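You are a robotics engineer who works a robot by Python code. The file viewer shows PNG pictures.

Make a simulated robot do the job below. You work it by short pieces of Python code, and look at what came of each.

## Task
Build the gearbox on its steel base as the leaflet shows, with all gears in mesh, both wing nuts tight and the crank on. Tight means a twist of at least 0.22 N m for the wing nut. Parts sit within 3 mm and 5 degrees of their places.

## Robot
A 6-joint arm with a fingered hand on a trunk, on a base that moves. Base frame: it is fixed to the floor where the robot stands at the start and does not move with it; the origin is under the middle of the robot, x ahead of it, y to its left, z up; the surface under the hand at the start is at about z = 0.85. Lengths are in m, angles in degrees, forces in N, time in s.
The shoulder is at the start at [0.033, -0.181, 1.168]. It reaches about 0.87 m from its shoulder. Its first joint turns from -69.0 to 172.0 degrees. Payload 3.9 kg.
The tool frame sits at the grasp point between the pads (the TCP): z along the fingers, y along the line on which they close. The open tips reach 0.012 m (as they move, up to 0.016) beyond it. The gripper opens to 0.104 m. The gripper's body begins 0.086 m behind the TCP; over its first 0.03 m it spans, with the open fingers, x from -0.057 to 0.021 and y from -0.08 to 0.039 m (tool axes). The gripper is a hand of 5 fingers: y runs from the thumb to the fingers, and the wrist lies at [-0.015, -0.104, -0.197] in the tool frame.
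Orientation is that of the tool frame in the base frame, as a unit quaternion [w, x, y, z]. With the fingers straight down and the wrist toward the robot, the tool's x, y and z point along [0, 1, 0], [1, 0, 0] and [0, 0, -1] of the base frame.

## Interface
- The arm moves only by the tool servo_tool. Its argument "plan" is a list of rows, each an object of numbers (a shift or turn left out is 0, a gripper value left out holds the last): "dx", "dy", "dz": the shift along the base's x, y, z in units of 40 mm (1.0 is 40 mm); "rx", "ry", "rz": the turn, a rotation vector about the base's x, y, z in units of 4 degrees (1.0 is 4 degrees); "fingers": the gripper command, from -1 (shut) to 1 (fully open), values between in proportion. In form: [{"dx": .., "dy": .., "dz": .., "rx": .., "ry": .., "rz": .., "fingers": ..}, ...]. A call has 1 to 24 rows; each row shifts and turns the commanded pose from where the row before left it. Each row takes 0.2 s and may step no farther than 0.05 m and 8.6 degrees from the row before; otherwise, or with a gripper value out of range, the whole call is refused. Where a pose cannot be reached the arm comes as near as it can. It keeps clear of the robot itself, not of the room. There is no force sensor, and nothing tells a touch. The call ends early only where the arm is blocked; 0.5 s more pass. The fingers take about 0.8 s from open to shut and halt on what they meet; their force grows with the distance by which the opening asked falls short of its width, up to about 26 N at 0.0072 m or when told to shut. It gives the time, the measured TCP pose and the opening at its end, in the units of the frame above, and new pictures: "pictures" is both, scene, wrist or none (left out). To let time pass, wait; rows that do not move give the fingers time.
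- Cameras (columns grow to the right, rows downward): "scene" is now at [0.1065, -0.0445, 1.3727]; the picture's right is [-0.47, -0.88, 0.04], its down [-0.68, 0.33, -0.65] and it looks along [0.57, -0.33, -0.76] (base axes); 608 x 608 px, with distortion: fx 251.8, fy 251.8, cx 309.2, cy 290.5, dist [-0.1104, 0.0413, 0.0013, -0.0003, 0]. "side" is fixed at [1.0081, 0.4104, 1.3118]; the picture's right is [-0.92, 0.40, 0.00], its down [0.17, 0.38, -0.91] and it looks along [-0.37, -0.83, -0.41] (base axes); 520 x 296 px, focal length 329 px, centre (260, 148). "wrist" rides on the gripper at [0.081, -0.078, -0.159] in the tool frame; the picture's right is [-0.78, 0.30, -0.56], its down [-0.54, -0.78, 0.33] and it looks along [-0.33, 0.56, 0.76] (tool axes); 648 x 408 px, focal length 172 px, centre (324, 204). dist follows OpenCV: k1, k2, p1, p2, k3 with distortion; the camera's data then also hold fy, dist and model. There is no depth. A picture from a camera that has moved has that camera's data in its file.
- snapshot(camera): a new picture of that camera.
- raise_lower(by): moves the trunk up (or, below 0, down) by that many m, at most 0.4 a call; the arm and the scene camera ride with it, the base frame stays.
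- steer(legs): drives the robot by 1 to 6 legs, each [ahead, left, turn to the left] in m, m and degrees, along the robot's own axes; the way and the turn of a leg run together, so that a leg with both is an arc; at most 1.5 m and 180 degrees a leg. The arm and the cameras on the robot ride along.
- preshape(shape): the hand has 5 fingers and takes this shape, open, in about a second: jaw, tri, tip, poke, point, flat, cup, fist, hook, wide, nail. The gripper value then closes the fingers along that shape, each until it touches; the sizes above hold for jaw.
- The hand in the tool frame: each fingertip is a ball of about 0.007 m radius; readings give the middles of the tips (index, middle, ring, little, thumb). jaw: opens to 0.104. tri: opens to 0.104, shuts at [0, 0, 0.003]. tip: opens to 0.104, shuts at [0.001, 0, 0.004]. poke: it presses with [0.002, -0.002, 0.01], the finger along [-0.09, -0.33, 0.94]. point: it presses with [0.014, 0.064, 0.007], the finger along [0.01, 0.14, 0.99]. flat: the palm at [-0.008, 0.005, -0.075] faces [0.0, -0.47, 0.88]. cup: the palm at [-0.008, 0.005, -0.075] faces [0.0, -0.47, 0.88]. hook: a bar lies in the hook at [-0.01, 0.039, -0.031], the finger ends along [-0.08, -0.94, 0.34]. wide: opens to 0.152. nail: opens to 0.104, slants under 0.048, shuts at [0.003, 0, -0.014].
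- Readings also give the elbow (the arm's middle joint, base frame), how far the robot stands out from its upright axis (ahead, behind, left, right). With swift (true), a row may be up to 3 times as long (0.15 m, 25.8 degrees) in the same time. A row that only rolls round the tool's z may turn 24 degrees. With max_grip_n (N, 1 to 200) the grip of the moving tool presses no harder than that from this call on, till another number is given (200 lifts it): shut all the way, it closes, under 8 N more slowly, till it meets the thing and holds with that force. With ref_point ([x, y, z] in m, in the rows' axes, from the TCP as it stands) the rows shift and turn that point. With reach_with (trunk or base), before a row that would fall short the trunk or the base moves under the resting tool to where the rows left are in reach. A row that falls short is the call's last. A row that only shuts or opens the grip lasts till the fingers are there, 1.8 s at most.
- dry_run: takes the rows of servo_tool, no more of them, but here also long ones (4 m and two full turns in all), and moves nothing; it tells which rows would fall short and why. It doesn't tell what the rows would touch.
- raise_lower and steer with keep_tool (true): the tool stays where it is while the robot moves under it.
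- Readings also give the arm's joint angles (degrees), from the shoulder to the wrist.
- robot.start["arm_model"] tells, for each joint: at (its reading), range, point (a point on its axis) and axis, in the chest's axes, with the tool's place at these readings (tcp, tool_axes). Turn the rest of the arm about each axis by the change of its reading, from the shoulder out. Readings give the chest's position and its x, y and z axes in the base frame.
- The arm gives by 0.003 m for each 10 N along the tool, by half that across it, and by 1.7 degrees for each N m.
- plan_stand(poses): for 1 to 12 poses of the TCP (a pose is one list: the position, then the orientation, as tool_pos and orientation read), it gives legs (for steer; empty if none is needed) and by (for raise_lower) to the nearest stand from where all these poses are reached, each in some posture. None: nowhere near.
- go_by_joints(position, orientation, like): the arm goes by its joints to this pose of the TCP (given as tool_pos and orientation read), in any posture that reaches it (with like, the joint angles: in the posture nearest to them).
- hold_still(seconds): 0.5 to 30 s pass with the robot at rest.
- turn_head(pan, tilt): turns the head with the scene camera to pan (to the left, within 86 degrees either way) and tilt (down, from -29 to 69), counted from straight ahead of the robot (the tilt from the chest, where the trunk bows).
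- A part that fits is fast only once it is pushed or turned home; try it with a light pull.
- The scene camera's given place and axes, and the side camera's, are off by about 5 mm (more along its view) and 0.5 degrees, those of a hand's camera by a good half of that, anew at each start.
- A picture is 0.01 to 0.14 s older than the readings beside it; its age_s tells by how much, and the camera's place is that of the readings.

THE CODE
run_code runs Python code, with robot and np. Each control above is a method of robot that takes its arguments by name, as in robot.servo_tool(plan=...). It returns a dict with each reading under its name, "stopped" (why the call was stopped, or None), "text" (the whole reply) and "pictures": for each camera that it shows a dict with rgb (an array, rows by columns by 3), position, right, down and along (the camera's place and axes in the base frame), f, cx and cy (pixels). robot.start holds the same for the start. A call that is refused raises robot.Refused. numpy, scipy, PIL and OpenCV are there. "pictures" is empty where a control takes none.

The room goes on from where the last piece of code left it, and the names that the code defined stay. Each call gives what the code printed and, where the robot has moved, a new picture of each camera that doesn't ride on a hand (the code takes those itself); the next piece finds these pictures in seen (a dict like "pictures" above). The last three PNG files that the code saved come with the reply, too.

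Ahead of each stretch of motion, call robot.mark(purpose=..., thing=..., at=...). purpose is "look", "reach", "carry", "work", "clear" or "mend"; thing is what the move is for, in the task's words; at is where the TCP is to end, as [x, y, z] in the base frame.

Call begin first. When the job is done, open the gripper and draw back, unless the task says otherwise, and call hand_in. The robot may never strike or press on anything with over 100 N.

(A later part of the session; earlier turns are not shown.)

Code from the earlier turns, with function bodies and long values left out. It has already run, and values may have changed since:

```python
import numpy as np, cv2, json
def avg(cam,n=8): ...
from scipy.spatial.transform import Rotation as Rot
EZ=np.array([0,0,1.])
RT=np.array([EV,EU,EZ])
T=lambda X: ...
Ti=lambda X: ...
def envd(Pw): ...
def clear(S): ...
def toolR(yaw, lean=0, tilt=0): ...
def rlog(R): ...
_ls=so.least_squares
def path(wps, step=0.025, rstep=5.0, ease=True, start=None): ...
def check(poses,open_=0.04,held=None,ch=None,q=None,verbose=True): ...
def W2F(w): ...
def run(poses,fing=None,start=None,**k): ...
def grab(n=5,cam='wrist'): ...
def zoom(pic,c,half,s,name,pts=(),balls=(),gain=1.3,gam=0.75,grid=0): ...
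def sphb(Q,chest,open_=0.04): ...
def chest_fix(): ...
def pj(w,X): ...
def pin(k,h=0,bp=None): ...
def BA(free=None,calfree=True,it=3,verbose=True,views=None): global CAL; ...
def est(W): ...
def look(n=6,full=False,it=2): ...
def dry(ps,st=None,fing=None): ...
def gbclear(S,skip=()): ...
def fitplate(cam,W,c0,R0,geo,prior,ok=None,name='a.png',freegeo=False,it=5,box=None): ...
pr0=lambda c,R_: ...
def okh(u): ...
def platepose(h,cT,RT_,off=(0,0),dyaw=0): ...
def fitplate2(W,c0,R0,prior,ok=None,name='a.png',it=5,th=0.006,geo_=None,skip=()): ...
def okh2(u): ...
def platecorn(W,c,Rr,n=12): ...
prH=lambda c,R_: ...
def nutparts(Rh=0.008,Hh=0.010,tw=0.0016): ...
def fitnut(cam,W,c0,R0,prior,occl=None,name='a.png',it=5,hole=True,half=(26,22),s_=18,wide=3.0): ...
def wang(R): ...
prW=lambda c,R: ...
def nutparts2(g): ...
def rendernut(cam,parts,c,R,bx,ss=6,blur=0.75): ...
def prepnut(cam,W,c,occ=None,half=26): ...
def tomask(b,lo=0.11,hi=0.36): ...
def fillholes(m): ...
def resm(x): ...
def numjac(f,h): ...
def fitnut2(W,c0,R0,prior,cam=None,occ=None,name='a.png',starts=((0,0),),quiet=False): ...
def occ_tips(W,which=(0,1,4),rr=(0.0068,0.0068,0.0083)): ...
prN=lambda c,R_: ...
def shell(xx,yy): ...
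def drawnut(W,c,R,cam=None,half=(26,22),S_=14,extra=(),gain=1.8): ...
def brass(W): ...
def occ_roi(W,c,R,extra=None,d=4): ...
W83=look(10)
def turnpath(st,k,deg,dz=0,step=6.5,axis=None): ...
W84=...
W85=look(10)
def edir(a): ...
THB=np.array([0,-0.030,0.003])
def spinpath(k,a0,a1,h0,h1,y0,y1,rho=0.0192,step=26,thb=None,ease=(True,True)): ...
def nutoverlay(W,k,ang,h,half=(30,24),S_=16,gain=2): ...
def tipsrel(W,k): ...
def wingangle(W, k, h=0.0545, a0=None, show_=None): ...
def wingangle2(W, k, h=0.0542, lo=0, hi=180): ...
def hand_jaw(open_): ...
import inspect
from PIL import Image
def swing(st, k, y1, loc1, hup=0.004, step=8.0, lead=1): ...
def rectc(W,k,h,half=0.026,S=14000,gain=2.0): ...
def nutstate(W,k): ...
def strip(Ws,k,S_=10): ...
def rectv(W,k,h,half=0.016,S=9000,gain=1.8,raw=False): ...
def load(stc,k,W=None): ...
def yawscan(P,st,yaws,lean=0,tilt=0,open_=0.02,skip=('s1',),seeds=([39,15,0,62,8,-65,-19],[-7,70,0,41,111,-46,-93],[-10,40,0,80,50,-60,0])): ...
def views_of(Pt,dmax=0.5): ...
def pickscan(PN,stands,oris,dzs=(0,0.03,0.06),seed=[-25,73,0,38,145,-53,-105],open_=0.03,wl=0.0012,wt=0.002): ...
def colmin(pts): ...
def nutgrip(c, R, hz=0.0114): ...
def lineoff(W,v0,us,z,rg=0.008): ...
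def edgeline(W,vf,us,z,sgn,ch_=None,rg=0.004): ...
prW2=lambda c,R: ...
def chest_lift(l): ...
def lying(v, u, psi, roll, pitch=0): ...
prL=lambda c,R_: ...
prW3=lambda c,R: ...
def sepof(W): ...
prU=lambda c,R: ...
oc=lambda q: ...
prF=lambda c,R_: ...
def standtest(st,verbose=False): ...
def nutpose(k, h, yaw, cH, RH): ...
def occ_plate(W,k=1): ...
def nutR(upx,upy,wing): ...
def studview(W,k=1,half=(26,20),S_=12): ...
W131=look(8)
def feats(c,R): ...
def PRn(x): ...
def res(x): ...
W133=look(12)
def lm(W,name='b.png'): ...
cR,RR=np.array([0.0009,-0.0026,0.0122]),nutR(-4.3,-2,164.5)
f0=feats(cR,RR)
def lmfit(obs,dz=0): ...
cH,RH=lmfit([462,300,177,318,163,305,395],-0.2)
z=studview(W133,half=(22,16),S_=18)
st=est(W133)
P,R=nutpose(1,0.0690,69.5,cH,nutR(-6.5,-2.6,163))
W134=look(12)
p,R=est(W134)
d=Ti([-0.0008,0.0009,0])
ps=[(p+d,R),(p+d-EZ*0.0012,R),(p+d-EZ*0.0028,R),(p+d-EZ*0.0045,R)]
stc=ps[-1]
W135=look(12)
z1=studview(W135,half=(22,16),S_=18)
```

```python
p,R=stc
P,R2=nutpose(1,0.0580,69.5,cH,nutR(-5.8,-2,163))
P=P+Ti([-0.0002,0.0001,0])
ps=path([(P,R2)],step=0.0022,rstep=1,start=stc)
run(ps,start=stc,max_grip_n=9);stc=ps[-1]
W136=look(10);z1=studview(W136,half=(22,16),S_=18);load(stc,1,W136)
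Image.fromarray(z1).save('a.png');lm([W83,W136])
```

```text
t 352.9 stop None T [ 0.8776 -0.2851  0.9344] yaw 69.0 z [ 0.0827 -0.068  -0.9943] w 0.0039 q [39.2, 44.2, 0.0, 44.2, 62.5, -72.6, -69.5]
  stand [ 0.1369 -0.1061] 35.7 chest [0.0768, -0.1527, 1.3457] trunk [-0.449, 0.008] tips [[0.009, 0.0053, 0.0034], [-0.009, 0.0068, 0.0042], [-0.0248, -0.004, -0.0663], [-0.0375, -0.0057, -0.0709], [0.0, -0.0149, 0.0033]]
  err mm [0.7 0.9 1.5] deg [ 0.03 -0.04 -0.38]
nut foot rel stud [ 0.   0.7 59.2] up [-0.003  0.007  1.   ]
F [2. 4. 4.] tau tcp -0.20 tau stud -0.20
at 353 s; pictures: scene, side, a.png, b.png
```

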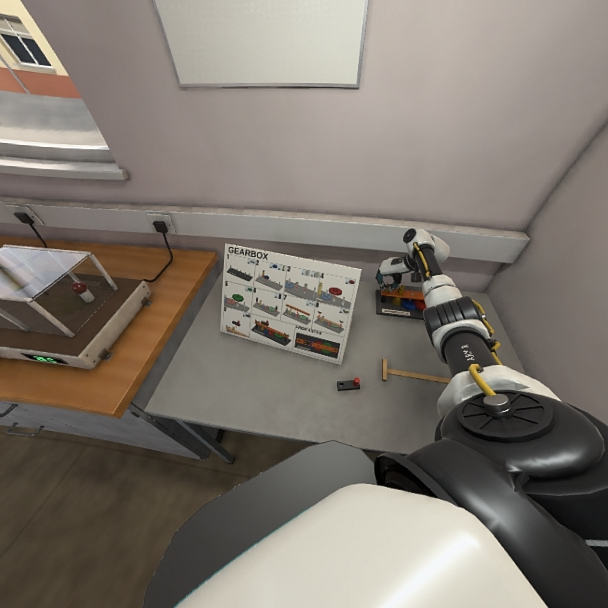

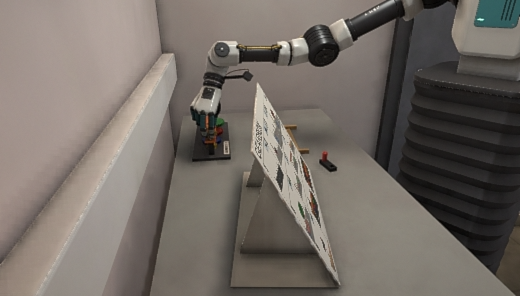

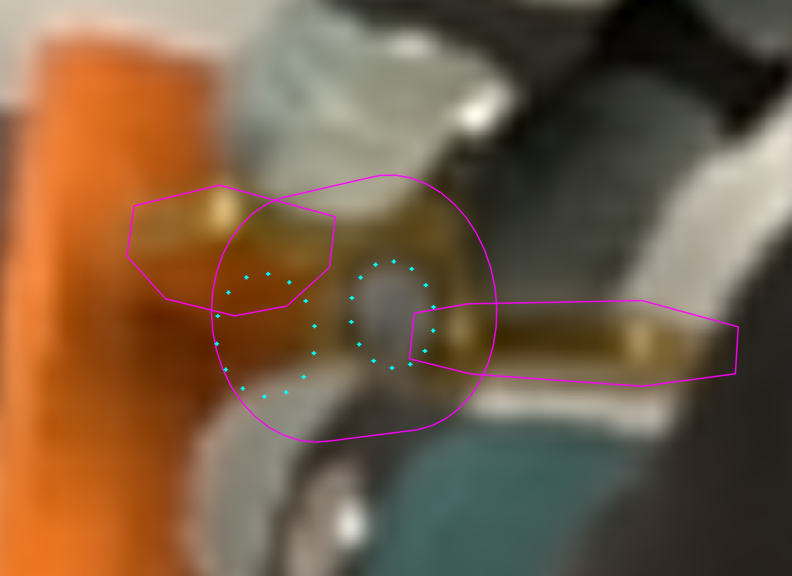

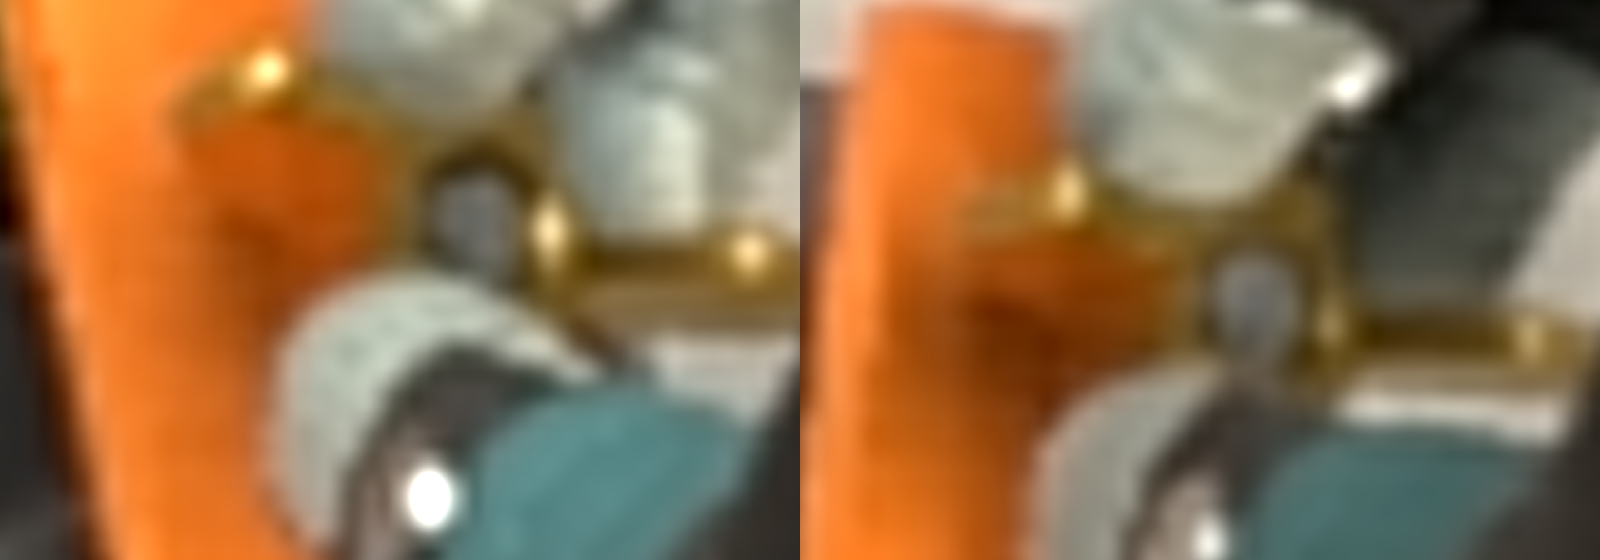

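```python
for deg in (-60,-66,-70):
    ps=turnpath((stc[0]-EZ*0.0012,stc[1]),1,deg,dz=-0.0002,step=6.5);Qc,e,c=check(ps,0.012)
ps=[(stc[0]-EZ*0.0012,stc[1])]+turnpath((stc[0]-EZ*0.0012,stc[1]),1,-65,dz=-0.0002,step=6.5)
Qc,e,c=check(ps,0.012);S=sphb(Qc,chest_fix(),0.012)[0];print({k:round(v.min()*1000) for k,v in gbclear(S,('s1',)).items()})
d=envd(S[-1,:,:3])['leaf']-S[-1,:,3];print(d.argmin(),T(S[-1,d.argmin(),:3]))
```

```text
rows 11 ikerr 0.0000 jm 44 maxdq 10 alpha 39..45 elb min 46 |j6| min 60 {'leaf': 0.023, 'duct': 0.075} end [ 22.  39.   0.  69.  22. -62.  14.]
rows 12 ikerr 0.0000 jm 44 maxdq 10 alpha 37..45 elb min 46 |j6| min 60 {'leaf': 0.014, 'duct': 0.075} end [ 23.  37.   0.  68.  17. -64.  21.]
rows 12 ikerr 0.0000 jm 44 maxdq 10 alpha 36..45 elb min 47 |j6| min 60 {'leaf': 0.009, 'duct': 0.075} end [ 23.  36.   0.  68.  14. -65.  25.]
rows 12 ikerr 0.0000 jm 40 maxdq 10 alpha 38..45 elb min 42 |j6| min 60 {'leaf': 0.016, 'duct': 0.075} end [ 23.  38.   0.  68.  18. -63.  19.]
{'shaft': 15, 'p3': 70, 'p4': 115, 'p5': 169, 's6': 224, 'green': 139, 'red': 98}
17 [ 0.7605 -0.2356  1.1151]
at 353 s; pictures: none, as the robot has not moved
```

```python
robot.mark(purpose='work',thing='left wing nut',at=list(map(float,ps[-1][0])))
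if dry(ps,stc):
    run(ps,start=stc,max_grip_n=9);stc=ps[-1]
    W137=look(8);studview(W137);load(stc,1,W137)
    ps=[(stc[0]+EZ*z,stc[1]) for z in (0.002,0.004,0.0055)]
    run(ps,start=stc,max_grip_n=9);stc=ps[-1]
    W138=look(8);studview(W138);load(stc,1,W138)
    lm([W137,W138]);lm([W84,W85],'a.png')
```

```text
dry: every row is in reach
t 355.6 stop None T [ 0.8799 -0.2876  0.9329] yaw 4.3 z [-0.0246 -0.0975 -0.9949] w 0.0039 q [22.3, 37.8, 0.0, 69.1, 17.8, -63.6, 20.0]
  stand [ 0.137  -0.1061] 35.7 chest [0.0786, -0.1508, 1.3464] trunk [-0.449, 0.008] tips [[0.0076, 0.0059, 0.0041], [-0.0087, 0.0084, 0.0041], [-0.0248, -0.004, -0.0663], [-0.0375, -0.0057, -0.0709], [-0.0016, -0.014, 0.0039]]
  err mm [0.5 0.8 1.4] deg [ 0.34 -0.14 -0.09]
nut foot rel stud [ 0.6  1.1 58.2] up [0.002 0.001 1.   ]
F [4. 6. 5.] tau tcp 0.04 tau stud 0.06
t 356.3 stop None T [ 0.8797 -0.2883  0.9347] yaw 4.3 z [-0.0258 -0.0991 -0.9947] w 0.0038 q [22.1, 38.0, 0.0, 69.7, 18.0, -64.1, 20.1]
  stand [ 0.137  -0.1061] 35.7 chest [0.0771, -0.1524, 1.3464] trunk [-0.449, 0.008] tips [[0.0086, 0.0068, 0.0038], [-0.0087, 0.0084, 0.0041], [-0.0248, -0.004, -0.0663], [-0.0375, -0.0057, -0.0709], [0.0, -0.0152, 0.0047]]
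  err mm [ 0.3  0.1 -2.3] deg [ 0.25 -0.07 -0.09]
nut foot rel stud [ 0.2  1.  59.3] up [0.005 0.    1.   ]
F [ 1.  5. -9.] tau tcp -0.05 tau stud -0.03
at 356 s; pictures: scene, side, b.png, a.png
```

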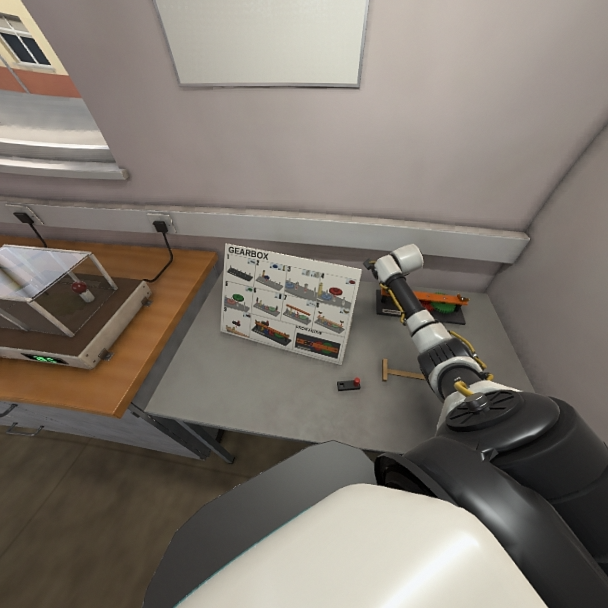

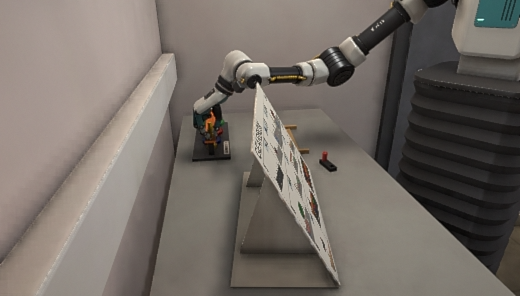

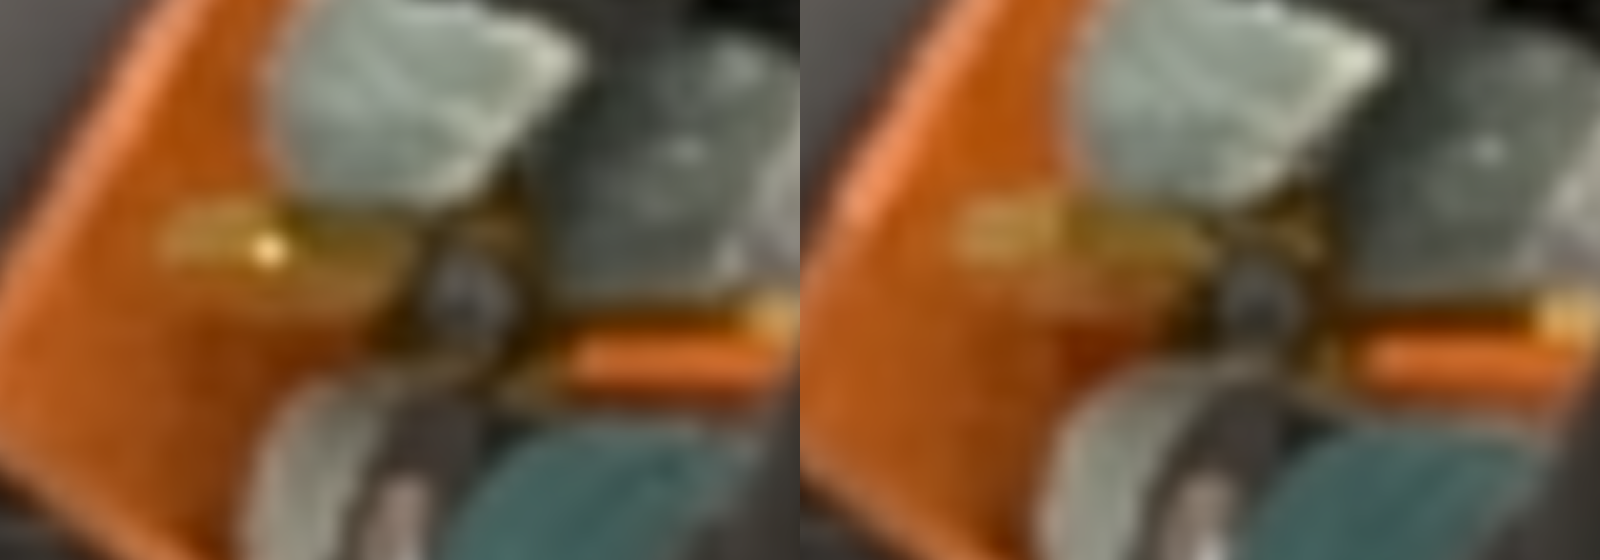

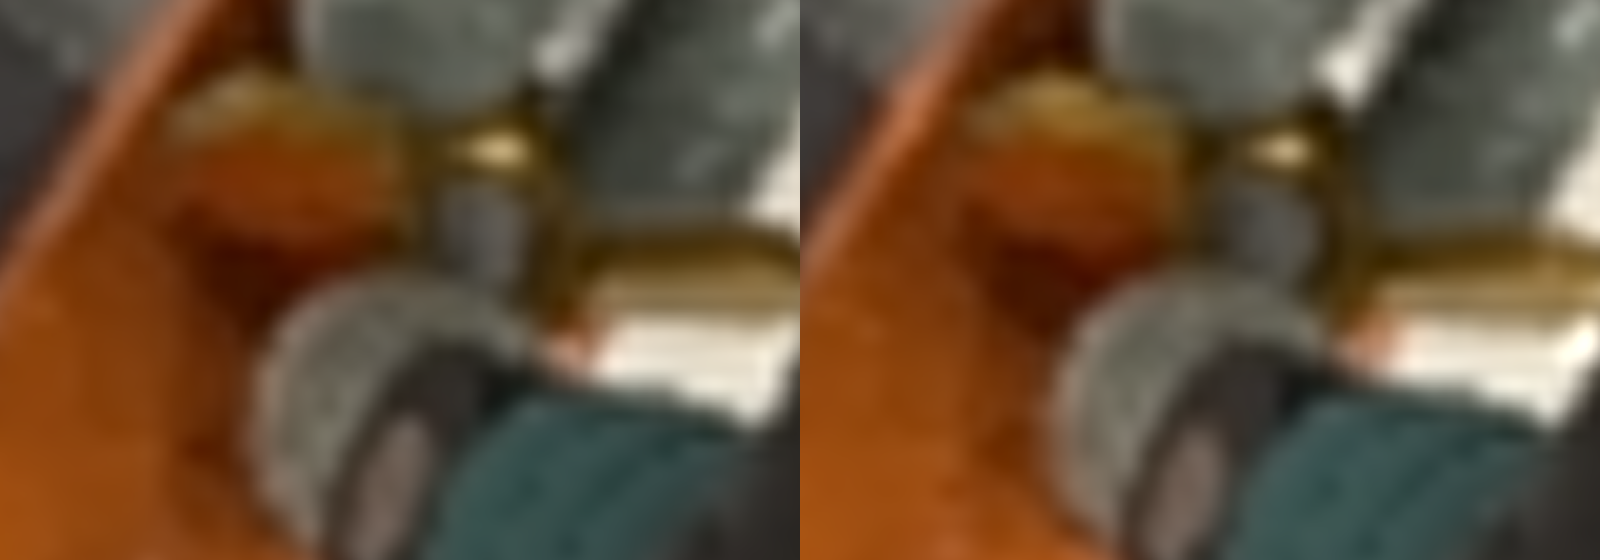

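```python
ch=chest_fix()
for yw in (10,15,20,25,30,40):
    ps=spinpath(1,0,-360,0.068,0.068,yw,yw,rho=0.0192);Qc,e,c=check(ps,0.046,verbose=False);S=sphb(Qc,ch,0.046)[0]
    print(yw,round(e,4),{k:round(v.min()*1000) for k,v in {**clear(S),**gbclear(S,('s1',))}.items() if v.min()<0.05},Qc[:,3].min().round(),Qc[:,1].min().round())
tipsrel(W138,1)
```

```text
10 0.0 {'leaf': 27, 'duct': 38, 'shaft': 12} 51.0 37.0
15 0.0 {'leaf': 31, 'duct': 38, 'shaft': 11} 51.0 37.0
20 0.0 {'leaf': 32, 'duct': 37, 'shaft': 10} 49.0 38.0
25 0.0 {'leaf': 35, 'duct': 35, 'shaft': 10} 47.0 39.0
30 0.0 {'leaf': 39, 'duct': 34, 'shaft': 9} 45.0 39.0
40 0.0 {'duct': 33, 'shaft': 8} 36.0 39.0
index rho 13.8 ang 48 h 66.3 | middle rho 14.0 ang -29 h 67.6 | thumb rho 12.0 ang -179 h 67.0 |
at 356 s; pictures: none, as the robot has not moved
```

```python
YS=12
def thumbat(k,a,h,rho=0.0192,yaw=None):
    R=toolR(YS if yaw is None else yaw);return (pin(k,h)+edir(a)*rho-R@THB,R)
lead=[stc,stc]
p1,R1=thumbat(1,176,0.0700,0.0235);Rm=Rot.from_rotvec(rlog(R1@stc[1].T)*0.5).as_matrix()@stc[1]
lead+=[(stc[0]*0.6+p1*0.4,Rm),(p1,R1)]
ps=lead+[thumbat(1,176-a,0.0705-0.002*a/620) for a in np.r_[np.arange(18,500,26)]]
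ps=ps[:24]
A_=176-np.arange(18,500,26)[len(ps)-5]
print(len(ps),A_)
Qc,e,c=check(ps,0.046);S=sphb(Qc,ch,0.046)[0];print({k:round(v.min()*1000) for k,v in gbclear(S,('s1',)).items()})
robot.mark(purpose='work',thing='left wing nut',at=list(map(float,ps[-1][0])))
if dry(ps,stc):
    run(ps,start=stc,fing=W2F(0.046),max_grip_n=200);stc=ps[-1]
    W139=look(6);tipsrel(W139,1);load(stc,1,W139)
    Image.fromarray(np.hstack([rectc(W139,1,0.0665,S=10000),cv2.resize(rectv(W139,1,0.0679)[0],(520,520))])).save('a.png')
```

```text
23 -310
rows 23 ikerr 0.0000 jm 50 maxdq 7 alpha 37..43 elb min 52 |j6| min 55 {'leaf': 0.016, 'duct': 0.038, 'wall': 0.071} end [ 33.  37.   0.  55.  28. -57.   4.]
{'shaft': 11, 'p3': 66, 'p4': 109, 'p5': 160, 's6': 213, 'green': 131, 'red': 91}
dry: every row is in reach
t 363.0 stop None T [ 0.9184 -0.2681  0.9346] yaw 11.7 z [-0.0055 -0.0013 -1.    ] w 0.0473 q [33.4, 36.6, 0.0, 54.3, 27.1, -56.3, 4.4]
  stand [ 0.137  -0.1061] 35.7 chest [0.0777, -0.152, 1.345] trunk [-0.449, 0.008] tips [[0.0083, 0.0302, 0.0041], [-0.0087, 0.0301, 0.0046], [-0.0248, -0.0068, -0.0561], [-0.0351, -0.0079, -0.0619], [0.001, -0.0321, 0.0033]]
  err mm [ 0.4  0.1 -0.3] deg [-0.08  0.32 -0.35]
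index rho 78.7 ang 27 h 66.8 | middle rho 75.8 ang 15 h 66.3 | thumb rho 19.3 ang 57 h 67.8 | 
F [ 3.  5. -3.] tau tcp -0.18 tau stud -0.01
at 363 s; pictures: scene, side, a.png
```

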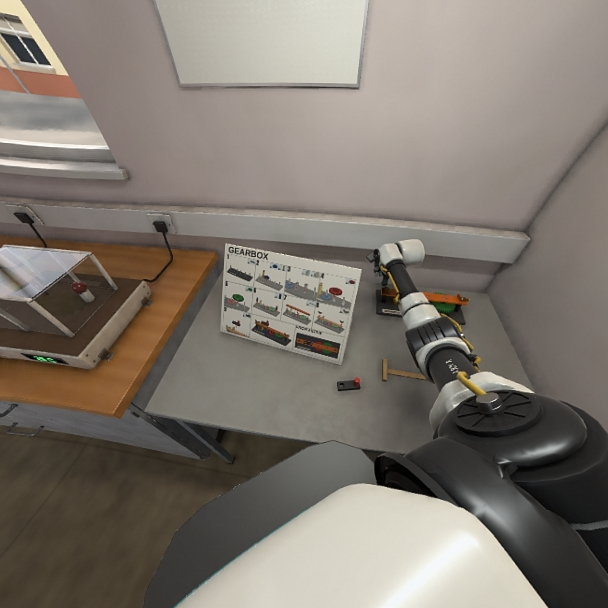

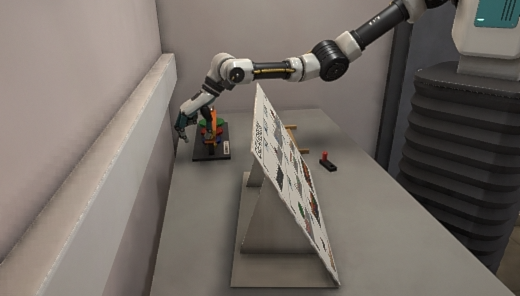

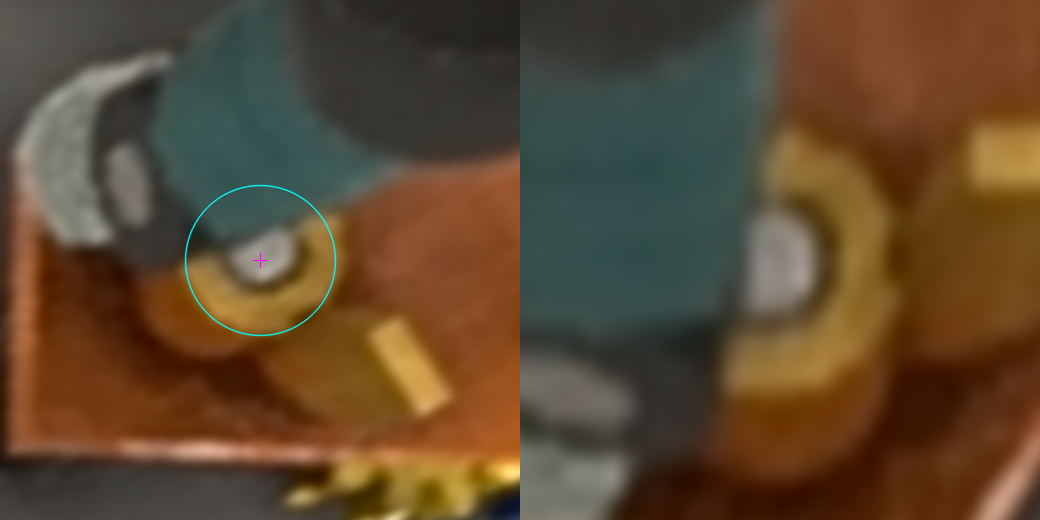

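```python
def spin(a0,a1,h0,h1,step=27,rho=0.0192):
    n=int(np.ceil(abs(a1-a0)/step+0.4));w=np.ones(n)
    if n>2:w[0]=0.7;w[-1]=0.7
    s=np.cumsum(w)/w.sum();return [thumbat(1,a0+(a1-a0)*t,h0+(h1-h0)*t,rho) for t in s]
ps=spin(A_,A_-635,0.0689,0.0675);print(len(ps))
run(ps,start=stc);stc=ps[-1];A_-=635
W140=look(6);tipsrel(W140,1);load(stc,1,W140);print(A_,A_%360)
Image.fromarray(np.hstack([rectc(W140,1,0.0645,S=10000),cv2.resize(rectv(W140,1,0.0679)[0],(520,520))])).save('a.png')
```

```text
24
t 368.2 stop None T [ 0.8922 -0.269   0.9327] yaw 11.8 z [-0.0045  0.0004 -1.    ] w 0.0475 q [24.4, 38.9, 0.0, 65.9, 28.5, -58.5, 10.6]
  stand [ 0.137  -0.1061] 35.7 chest [0.0779, -0.1522, 1.345] trunk [-0.449, 0.008] tips [[0.0083, 0.0302, 0.0041], [-0.0087, 0.0301, 0.0046], [-0.0248, -0.0068, -0.0561], [-0.0351, -0.0079, -0.0619], [0.0002, -0.0312, 0.0027]]
  err mm [ 0.1  0.3 -0.8] deg [ 0.02  0.26 -0.19]
index rho 54.6 ang 37 h 65.5 | middle rho 49.8 ang 19 h 65.0 | thumb rho 19.1 ang 140 h 67.1 | 
F [ 1. -9. -3.] tau tcp -0.11 tau stud -0.28
-945 135
at 368 s; pictures: scene, side, a.png
```

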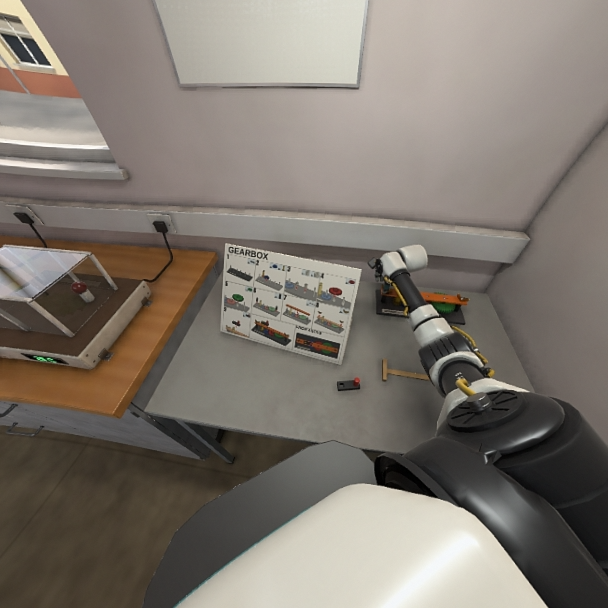

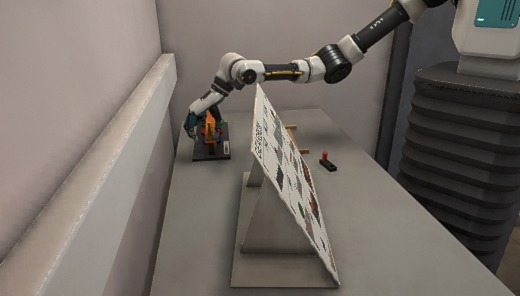

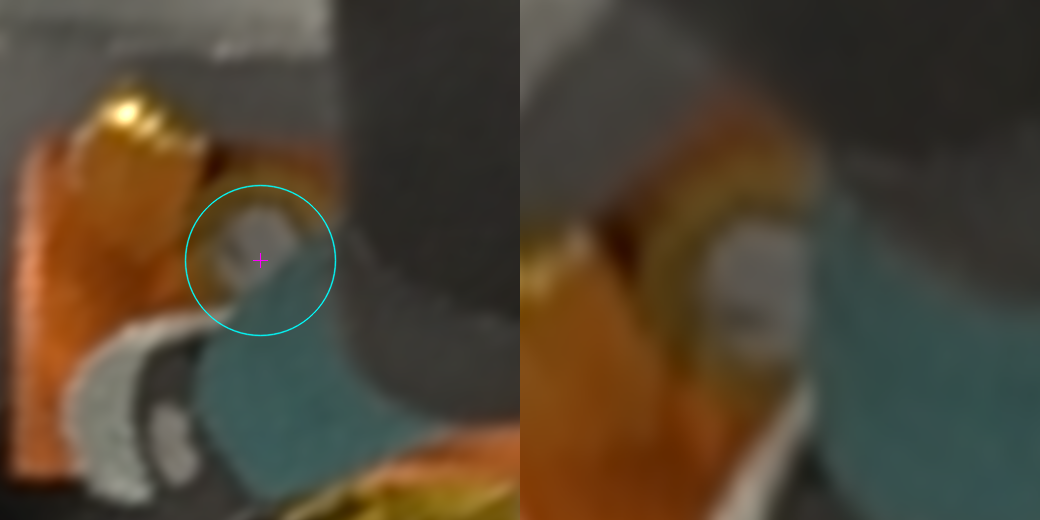

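```python
stepsA=np.cumsum([20,26,26,26,26,26,24,22,20,17,14,10,7]);print(stepsA[-1])
ps=[thumbat(1,A_-a,0.0675-0.0005*a/stepsA[-1]) for a in stepsA]
run(ps,start=stc);stc=ps[-1];A_-=stepsA[-1]
W141=look(6);tipsrel(W141,1);load(stc,1,W141);print(A_,A_%360)
Image.fromarray(np.hstack([rectc(W141,1,0.0638,S=10000),cv2.resize(rectv(W141,1,0.0679)[0],(520,520))])).save('a.png')
```

```text
264
t 371.8 stop None T [ 0.8947 -0.2992  0.9339] yaw 11.7 z [-0.0028 -0.0007 -1.    ] w 0.0466 q [23.0, 42.3, 0.0, 64.8, 32.9, -56.9, 8.7]
  stand [ 0.137  -0.1061] 35.7 chest [0.0766, -0.153, 1.3463] trunk [-0.449, 0.008] tips [[0.0083, 0.0302, 0.0041], [-0.0087, 0.0301, 0.0046], [-0.0248, -0.0068, -0.0561], [-0.0351, -0.0079, -0.0619], [0.0002, -0.0312, 0.0027]]
  err mm [ 1.1 -1.4  0.9] deg [-0.04  0.16 -0.35]
index rho 46.1 ang 5 h 65.3 | middle rho 50.9 ang -15 h 64.8 | thumb rho 20.7 ang -127 h 66.9 | 
F [  5. -11.  -2.] tau tcp -0.18 tau stud -0.33
-1209 231
at 372 s; pictures: scene, side, a.png
```

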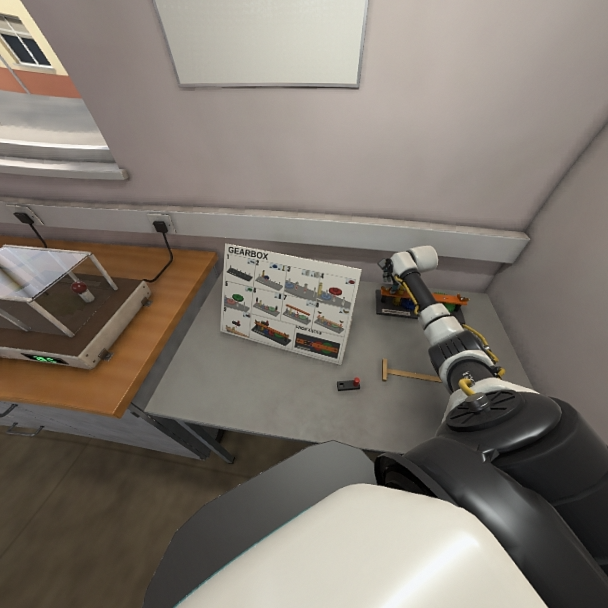

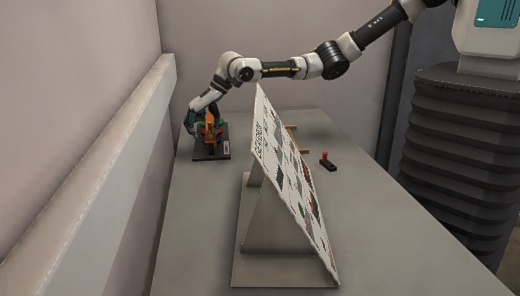

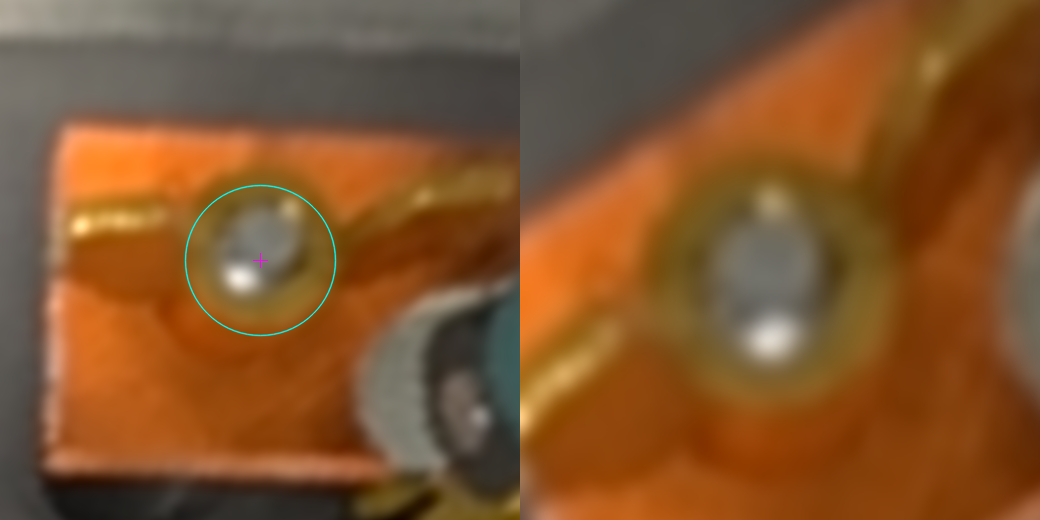

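```python
W141b=grab(14);W141b['dp']=W141['dp']
tl=[]
for n,k in (('W86',6),('W87',6),('W88',6),('W141b',1),('W101',6),('W107',6),('W108',6),('W139',1)):
    im,tn=rectv(globals()[n],k,0.0679,S=12000,gain=2.0);cv2.putText(im,'%s %.2f'%(n,tn),(3,16),0,0.55,(255,255,255),2)
    for mm in range(-14,15,2):cv2.line(im,(0,192-mm*12),(8+(8 if mm%4==0 else 0),192-mm*12),(0,255,255),1)
    cv2.drawMarker(im,(192,192),(255,0,255),0,8,1)
    tl.append(im)
Image.fromarray(np.vstack([np.hstack(tl[:4]),np.hstack(tl[4:])])).save('a.png')
S2=avg('scene',12);Image.fromarray(zoom(S2,pj(S2,pin(1,0.07))[0],(20,20),20,None,gain=1.6,gam=0.9)).save('b.png')
S_=avg('side',12);Image.fromarray(zoom(S_,pj(S_,pin(1,0.06))[0],(20,20),20,None,gain=2,gam=0.9)).save('c.png')
for n in ('W139','W140','W141'):
    W=globals()[n];p,R=est(W);print(n,'corr',((T(p)-T(W['tp']))*1000).round(1),np.degrees(RT@rlog(R@W['tR'].T)).round(2))
```

```text
W139 corr [ 0.   0.7 -0.6] [ 0.02 -0.08  0.05]
W140 corr [-0.  -1.7  0. ] [-0.03 -0.07 -0.01]
W141 corr [-0.3 -0.2 -1.4] [-0.01 -0.02  0.04]
at 372 s; pictures: a.png, b.png, c.png
```

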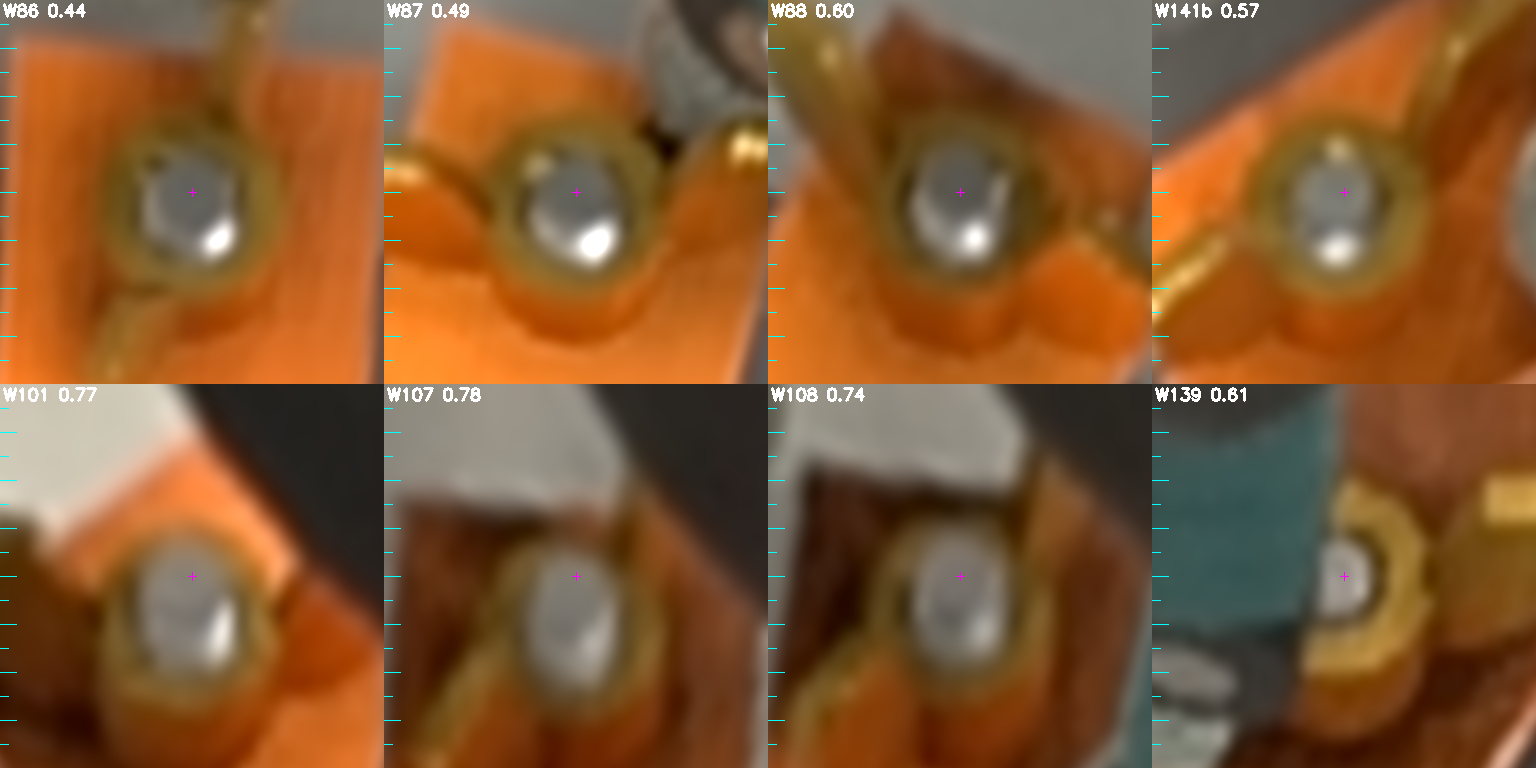

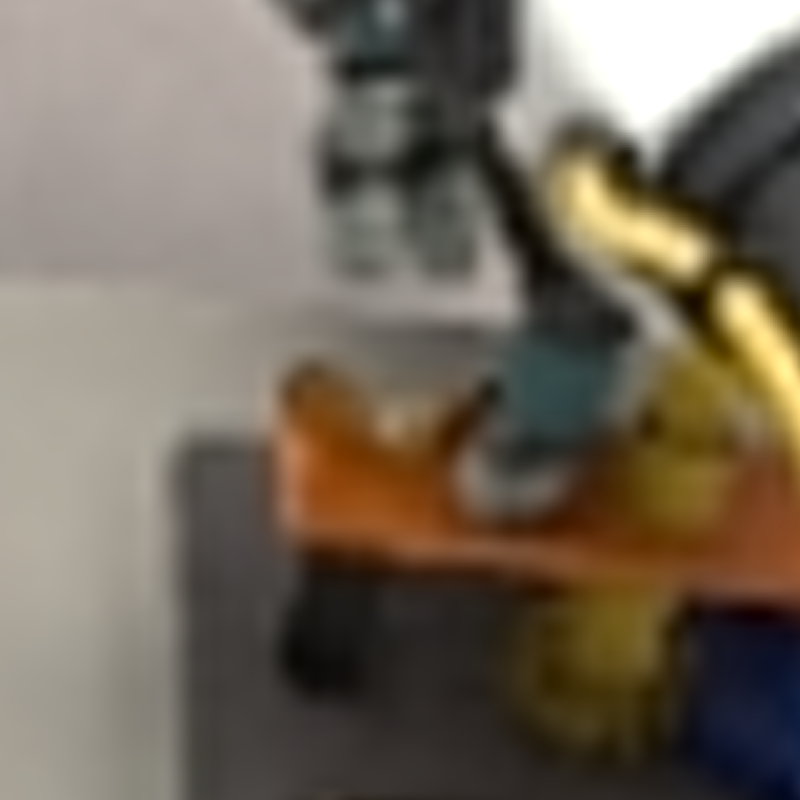

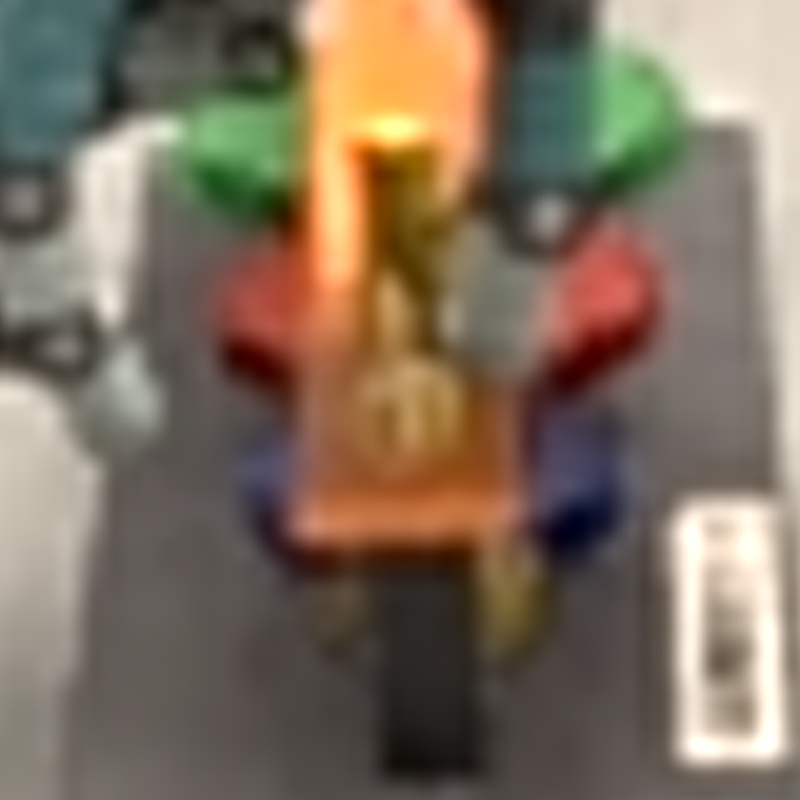

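```python
def seg(a0,a1,step=15,h=0.0668,rho=0.0182):
    n=int(np.ceil(abs(a1-a0)/step));return [thumbat(1,a0+(a1-a0)*(i+1)/n,h,rho) for i in range(n)]
st=est(W141);A_=231
ps=seg(231,130,22)+seg(130,20,16)
run(ps,start=st);stc=ps[-1];A_=20
def spinlook(h=0.065):
    W=look(8);tipsrel(W,1);load(stc,1,W)
    Image.fromarray(np.hstack([rectc(W,1,h,S=10000),cv2.resize(rectv(W,1,0.0679)[0],(520,520))])).save('a.png');return W
W142=spinlook()
```

```text
t 374.6 stop None T [ 0.9225 -0.274   0.9348] yaw 12.1 z [-0.001  -0.0017 -1.    ] w 0.0452 q [34.7, 37.1, 0.0, 51.7, 28.5, -55.3, 2.0]
  stand [ 0.137  -0.1061] 35.7 chest [0.0777, -0.1521, 1.3463] trunk [-0.449, 0.008] tips [[0.0083, 0.0302, 0.0041], [-0.0087, 0.0301, 0.0046], [-0.0248, -0.0068, -0.0561], [-0.0351, -0.0079, -0.0619], [0.0021, -0.0283, 0.0023]]
  err mm [-0.2  2.7  2. ] deg [-0.1   0.06  0.06]
index rho 80.3 ang 21 h 66.7 | middle rho 79.3 ang 9 h 66.2 | thumb rho 21.7 ang 29 h 68.4 | 
F [ 5. 12.  3.] tau tcp 0.05 tau stud 0.56
at 375 s; pictures: scene, side, a.png
```

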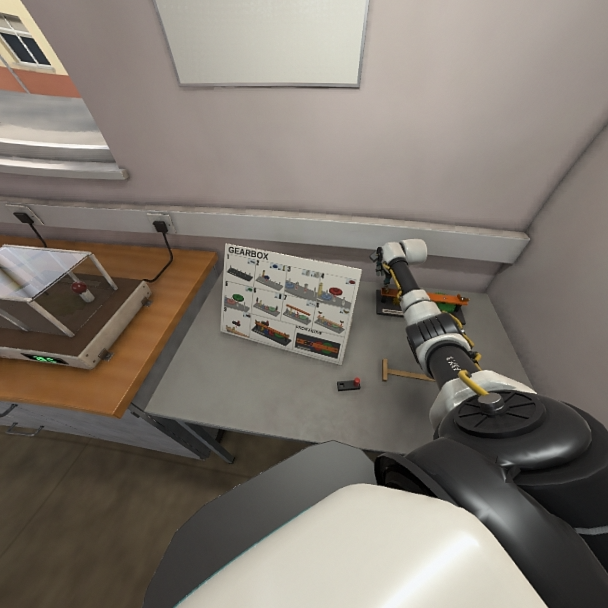

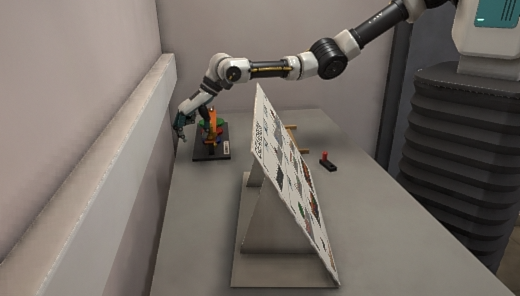

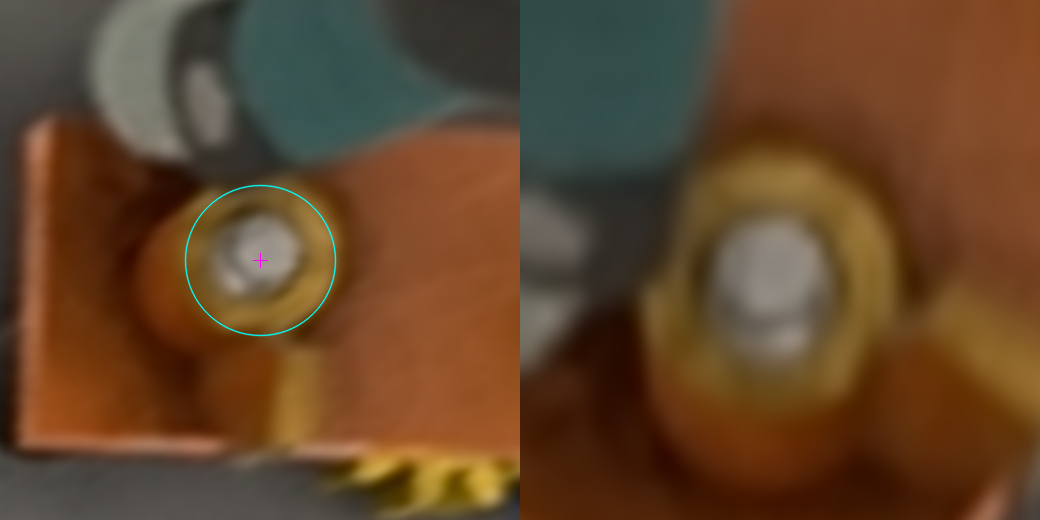

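```python
ps=seg(20,-55,13)
run(ps,start=stc);stc=ps[-1];A_=-55
W143=spinlook()
```

```text
t 377.1 stop None T [ 0.9164 -0.2964  0.9347] yaw 12.2 z [-0.0027 -0.0007 -1.    ] w 0.0463 q [31.4, 40.0, 0.0, 54.6, 31.8, -55.6, 2.0]
  stand [ 0.137  -0.1062] 35.7 chest [0.0786, -0.1522, 1.3462] trunk [-0.449, 0.008] tips [[0.0083, 0.0302, 0.0041], [-0.0087, 0.0301, 0.0046], [-0.0248, -0.0068, -0.0561], [-0.0351, -0.0079, -0.0619], [-0.0027, -0.0311, 0.0036]]
  err mm [0.3 1.4 1.9] deg [-0.04  0.16  0.22]
index rho 68.7 ang 6 h 67.0 | middle rho 72.6 ang -8 h 66.6 | thumb rho 20.1 ang -57 h 67.7 | 
F [6. 6. 5.] tau tcp 0.10 tau stud 0.40
at 377 s; pictures: scene, side, a.png
```

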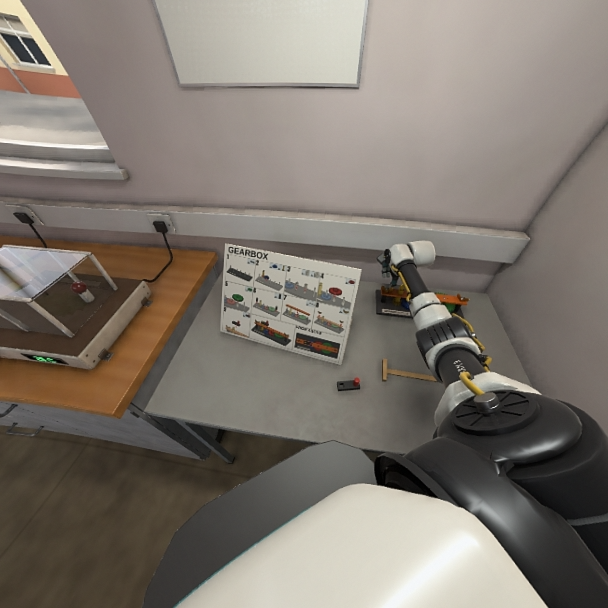

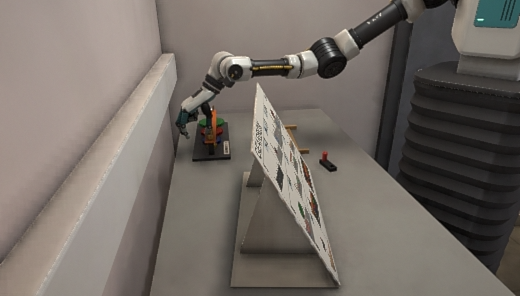

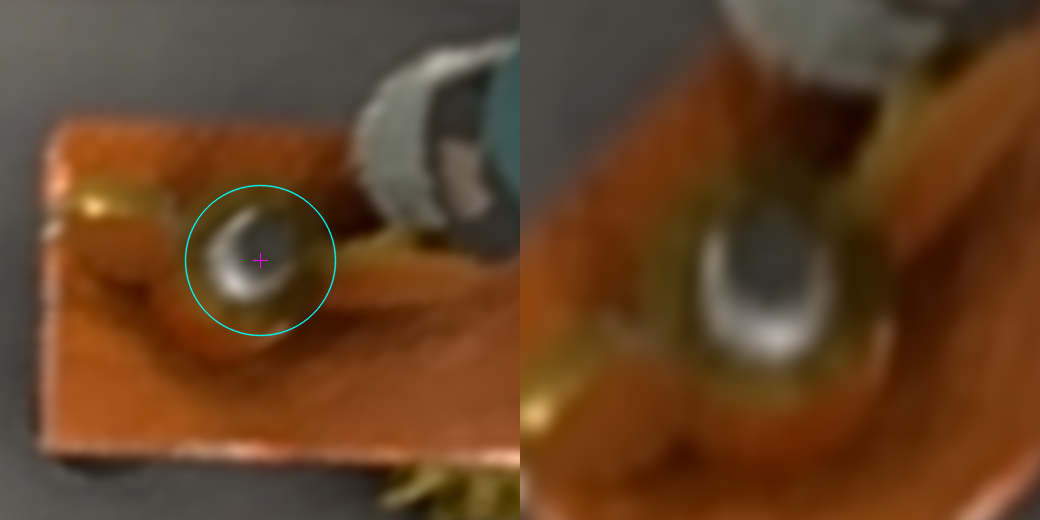

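```python
ps=seg(-55,-215,17,h=0.0660,rho=0.0165)
run(ps,start=stc);stc=ps[-1];A_=-215
W144=spinlook(0.064)
```

```text
t 379.6 stop None T [ 0.8918 -0.2732  0.9332] yaw 12.4 z [-0.0027 -0.0007 -1.    ] w 0.0483 q [24.1, 39.4, 0.0, 66.0, 29.5, -58.4, 9.8]
  stand [ 0.1369 -0.1061] 35.7 chest [0.0772, -0.153, 1.3453] trunk [-0.449, 0.008] tips [[0.0083, 0.0302, 0.0041], [-0.0087, 0.0301, 0.0046], [-0.0248, -0.0068, -0.0561], [-0.0351, -0.0079, -0.0619], [0.0006, -0.033, 0.0027]]
  err mm [-0.3  0.3  1.2] deg [-0.04  0.16  0.38]
index rho 52.9 ang 35 h 65.2 | middle rho 48.7 ang 17 h 64.7 | thumb rho 19.5 ang 150 h 66.8 | 
F [-3.  3.  1.] tau tcp 0.20 tau stud 0.28
at 380 s; pictures: scene, side, a.png
```

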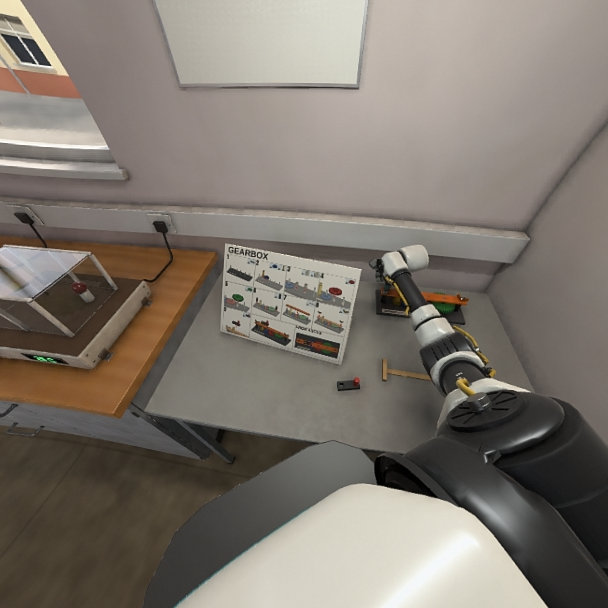

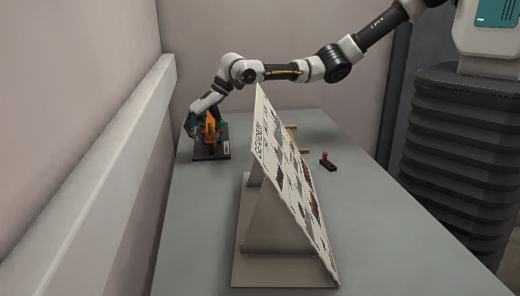

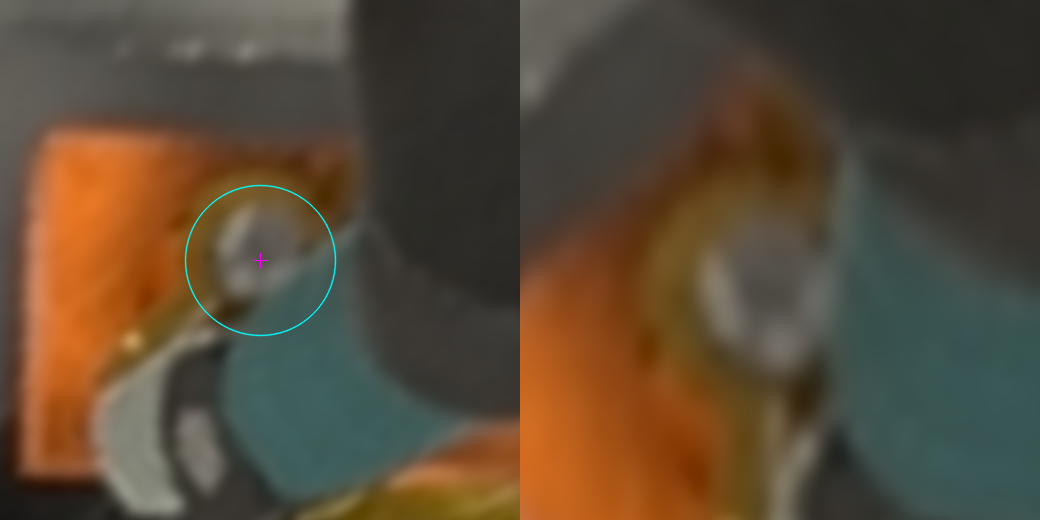

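```python
ps=seg(-215,-255,10,h=0.0660,rho=0.0165)
run(ps,start=stc);stc=ps[-1];A_=-255
W145=spinlook(0.064)
```

```text
t 381.2 stop None T [ 0.9009 -0.2665  0.9316] yaw 12.4 z [-0.0027 -0.0007 -1.    ] w 0.0472 q [27.7, 37.7, 0.0, 61.9, 28.0, -57.9, 7.8]
  stand [ 0.137  -0.1061] 35.7 chest [0.0771, -0.1527, 1.3453] trunk [-0.449, 0.008] tips [[0.0083, 0.0302, 0.0041], [-0.0087, 0.0301, 0.0046], [-0.0248, -0.0068, -0.0561], [-0.0351, -0.0079, -0.0619], [0.0008, -0.031, 0.0026]]
  err mm [-0.5  0.4 -0.4] deg [-0.04  0.16  0.38]
index rho 64.3 ang 36 h 64.6 | middle rho 59.5 ang 21 h 64.1 | thumb rho 18.2 ang 109 h 66.3 | 
F [-4.  6. -1.] tau tcp 0.19 tau stud 0.43
at 381 s; pictures: scene, side, a.png
```

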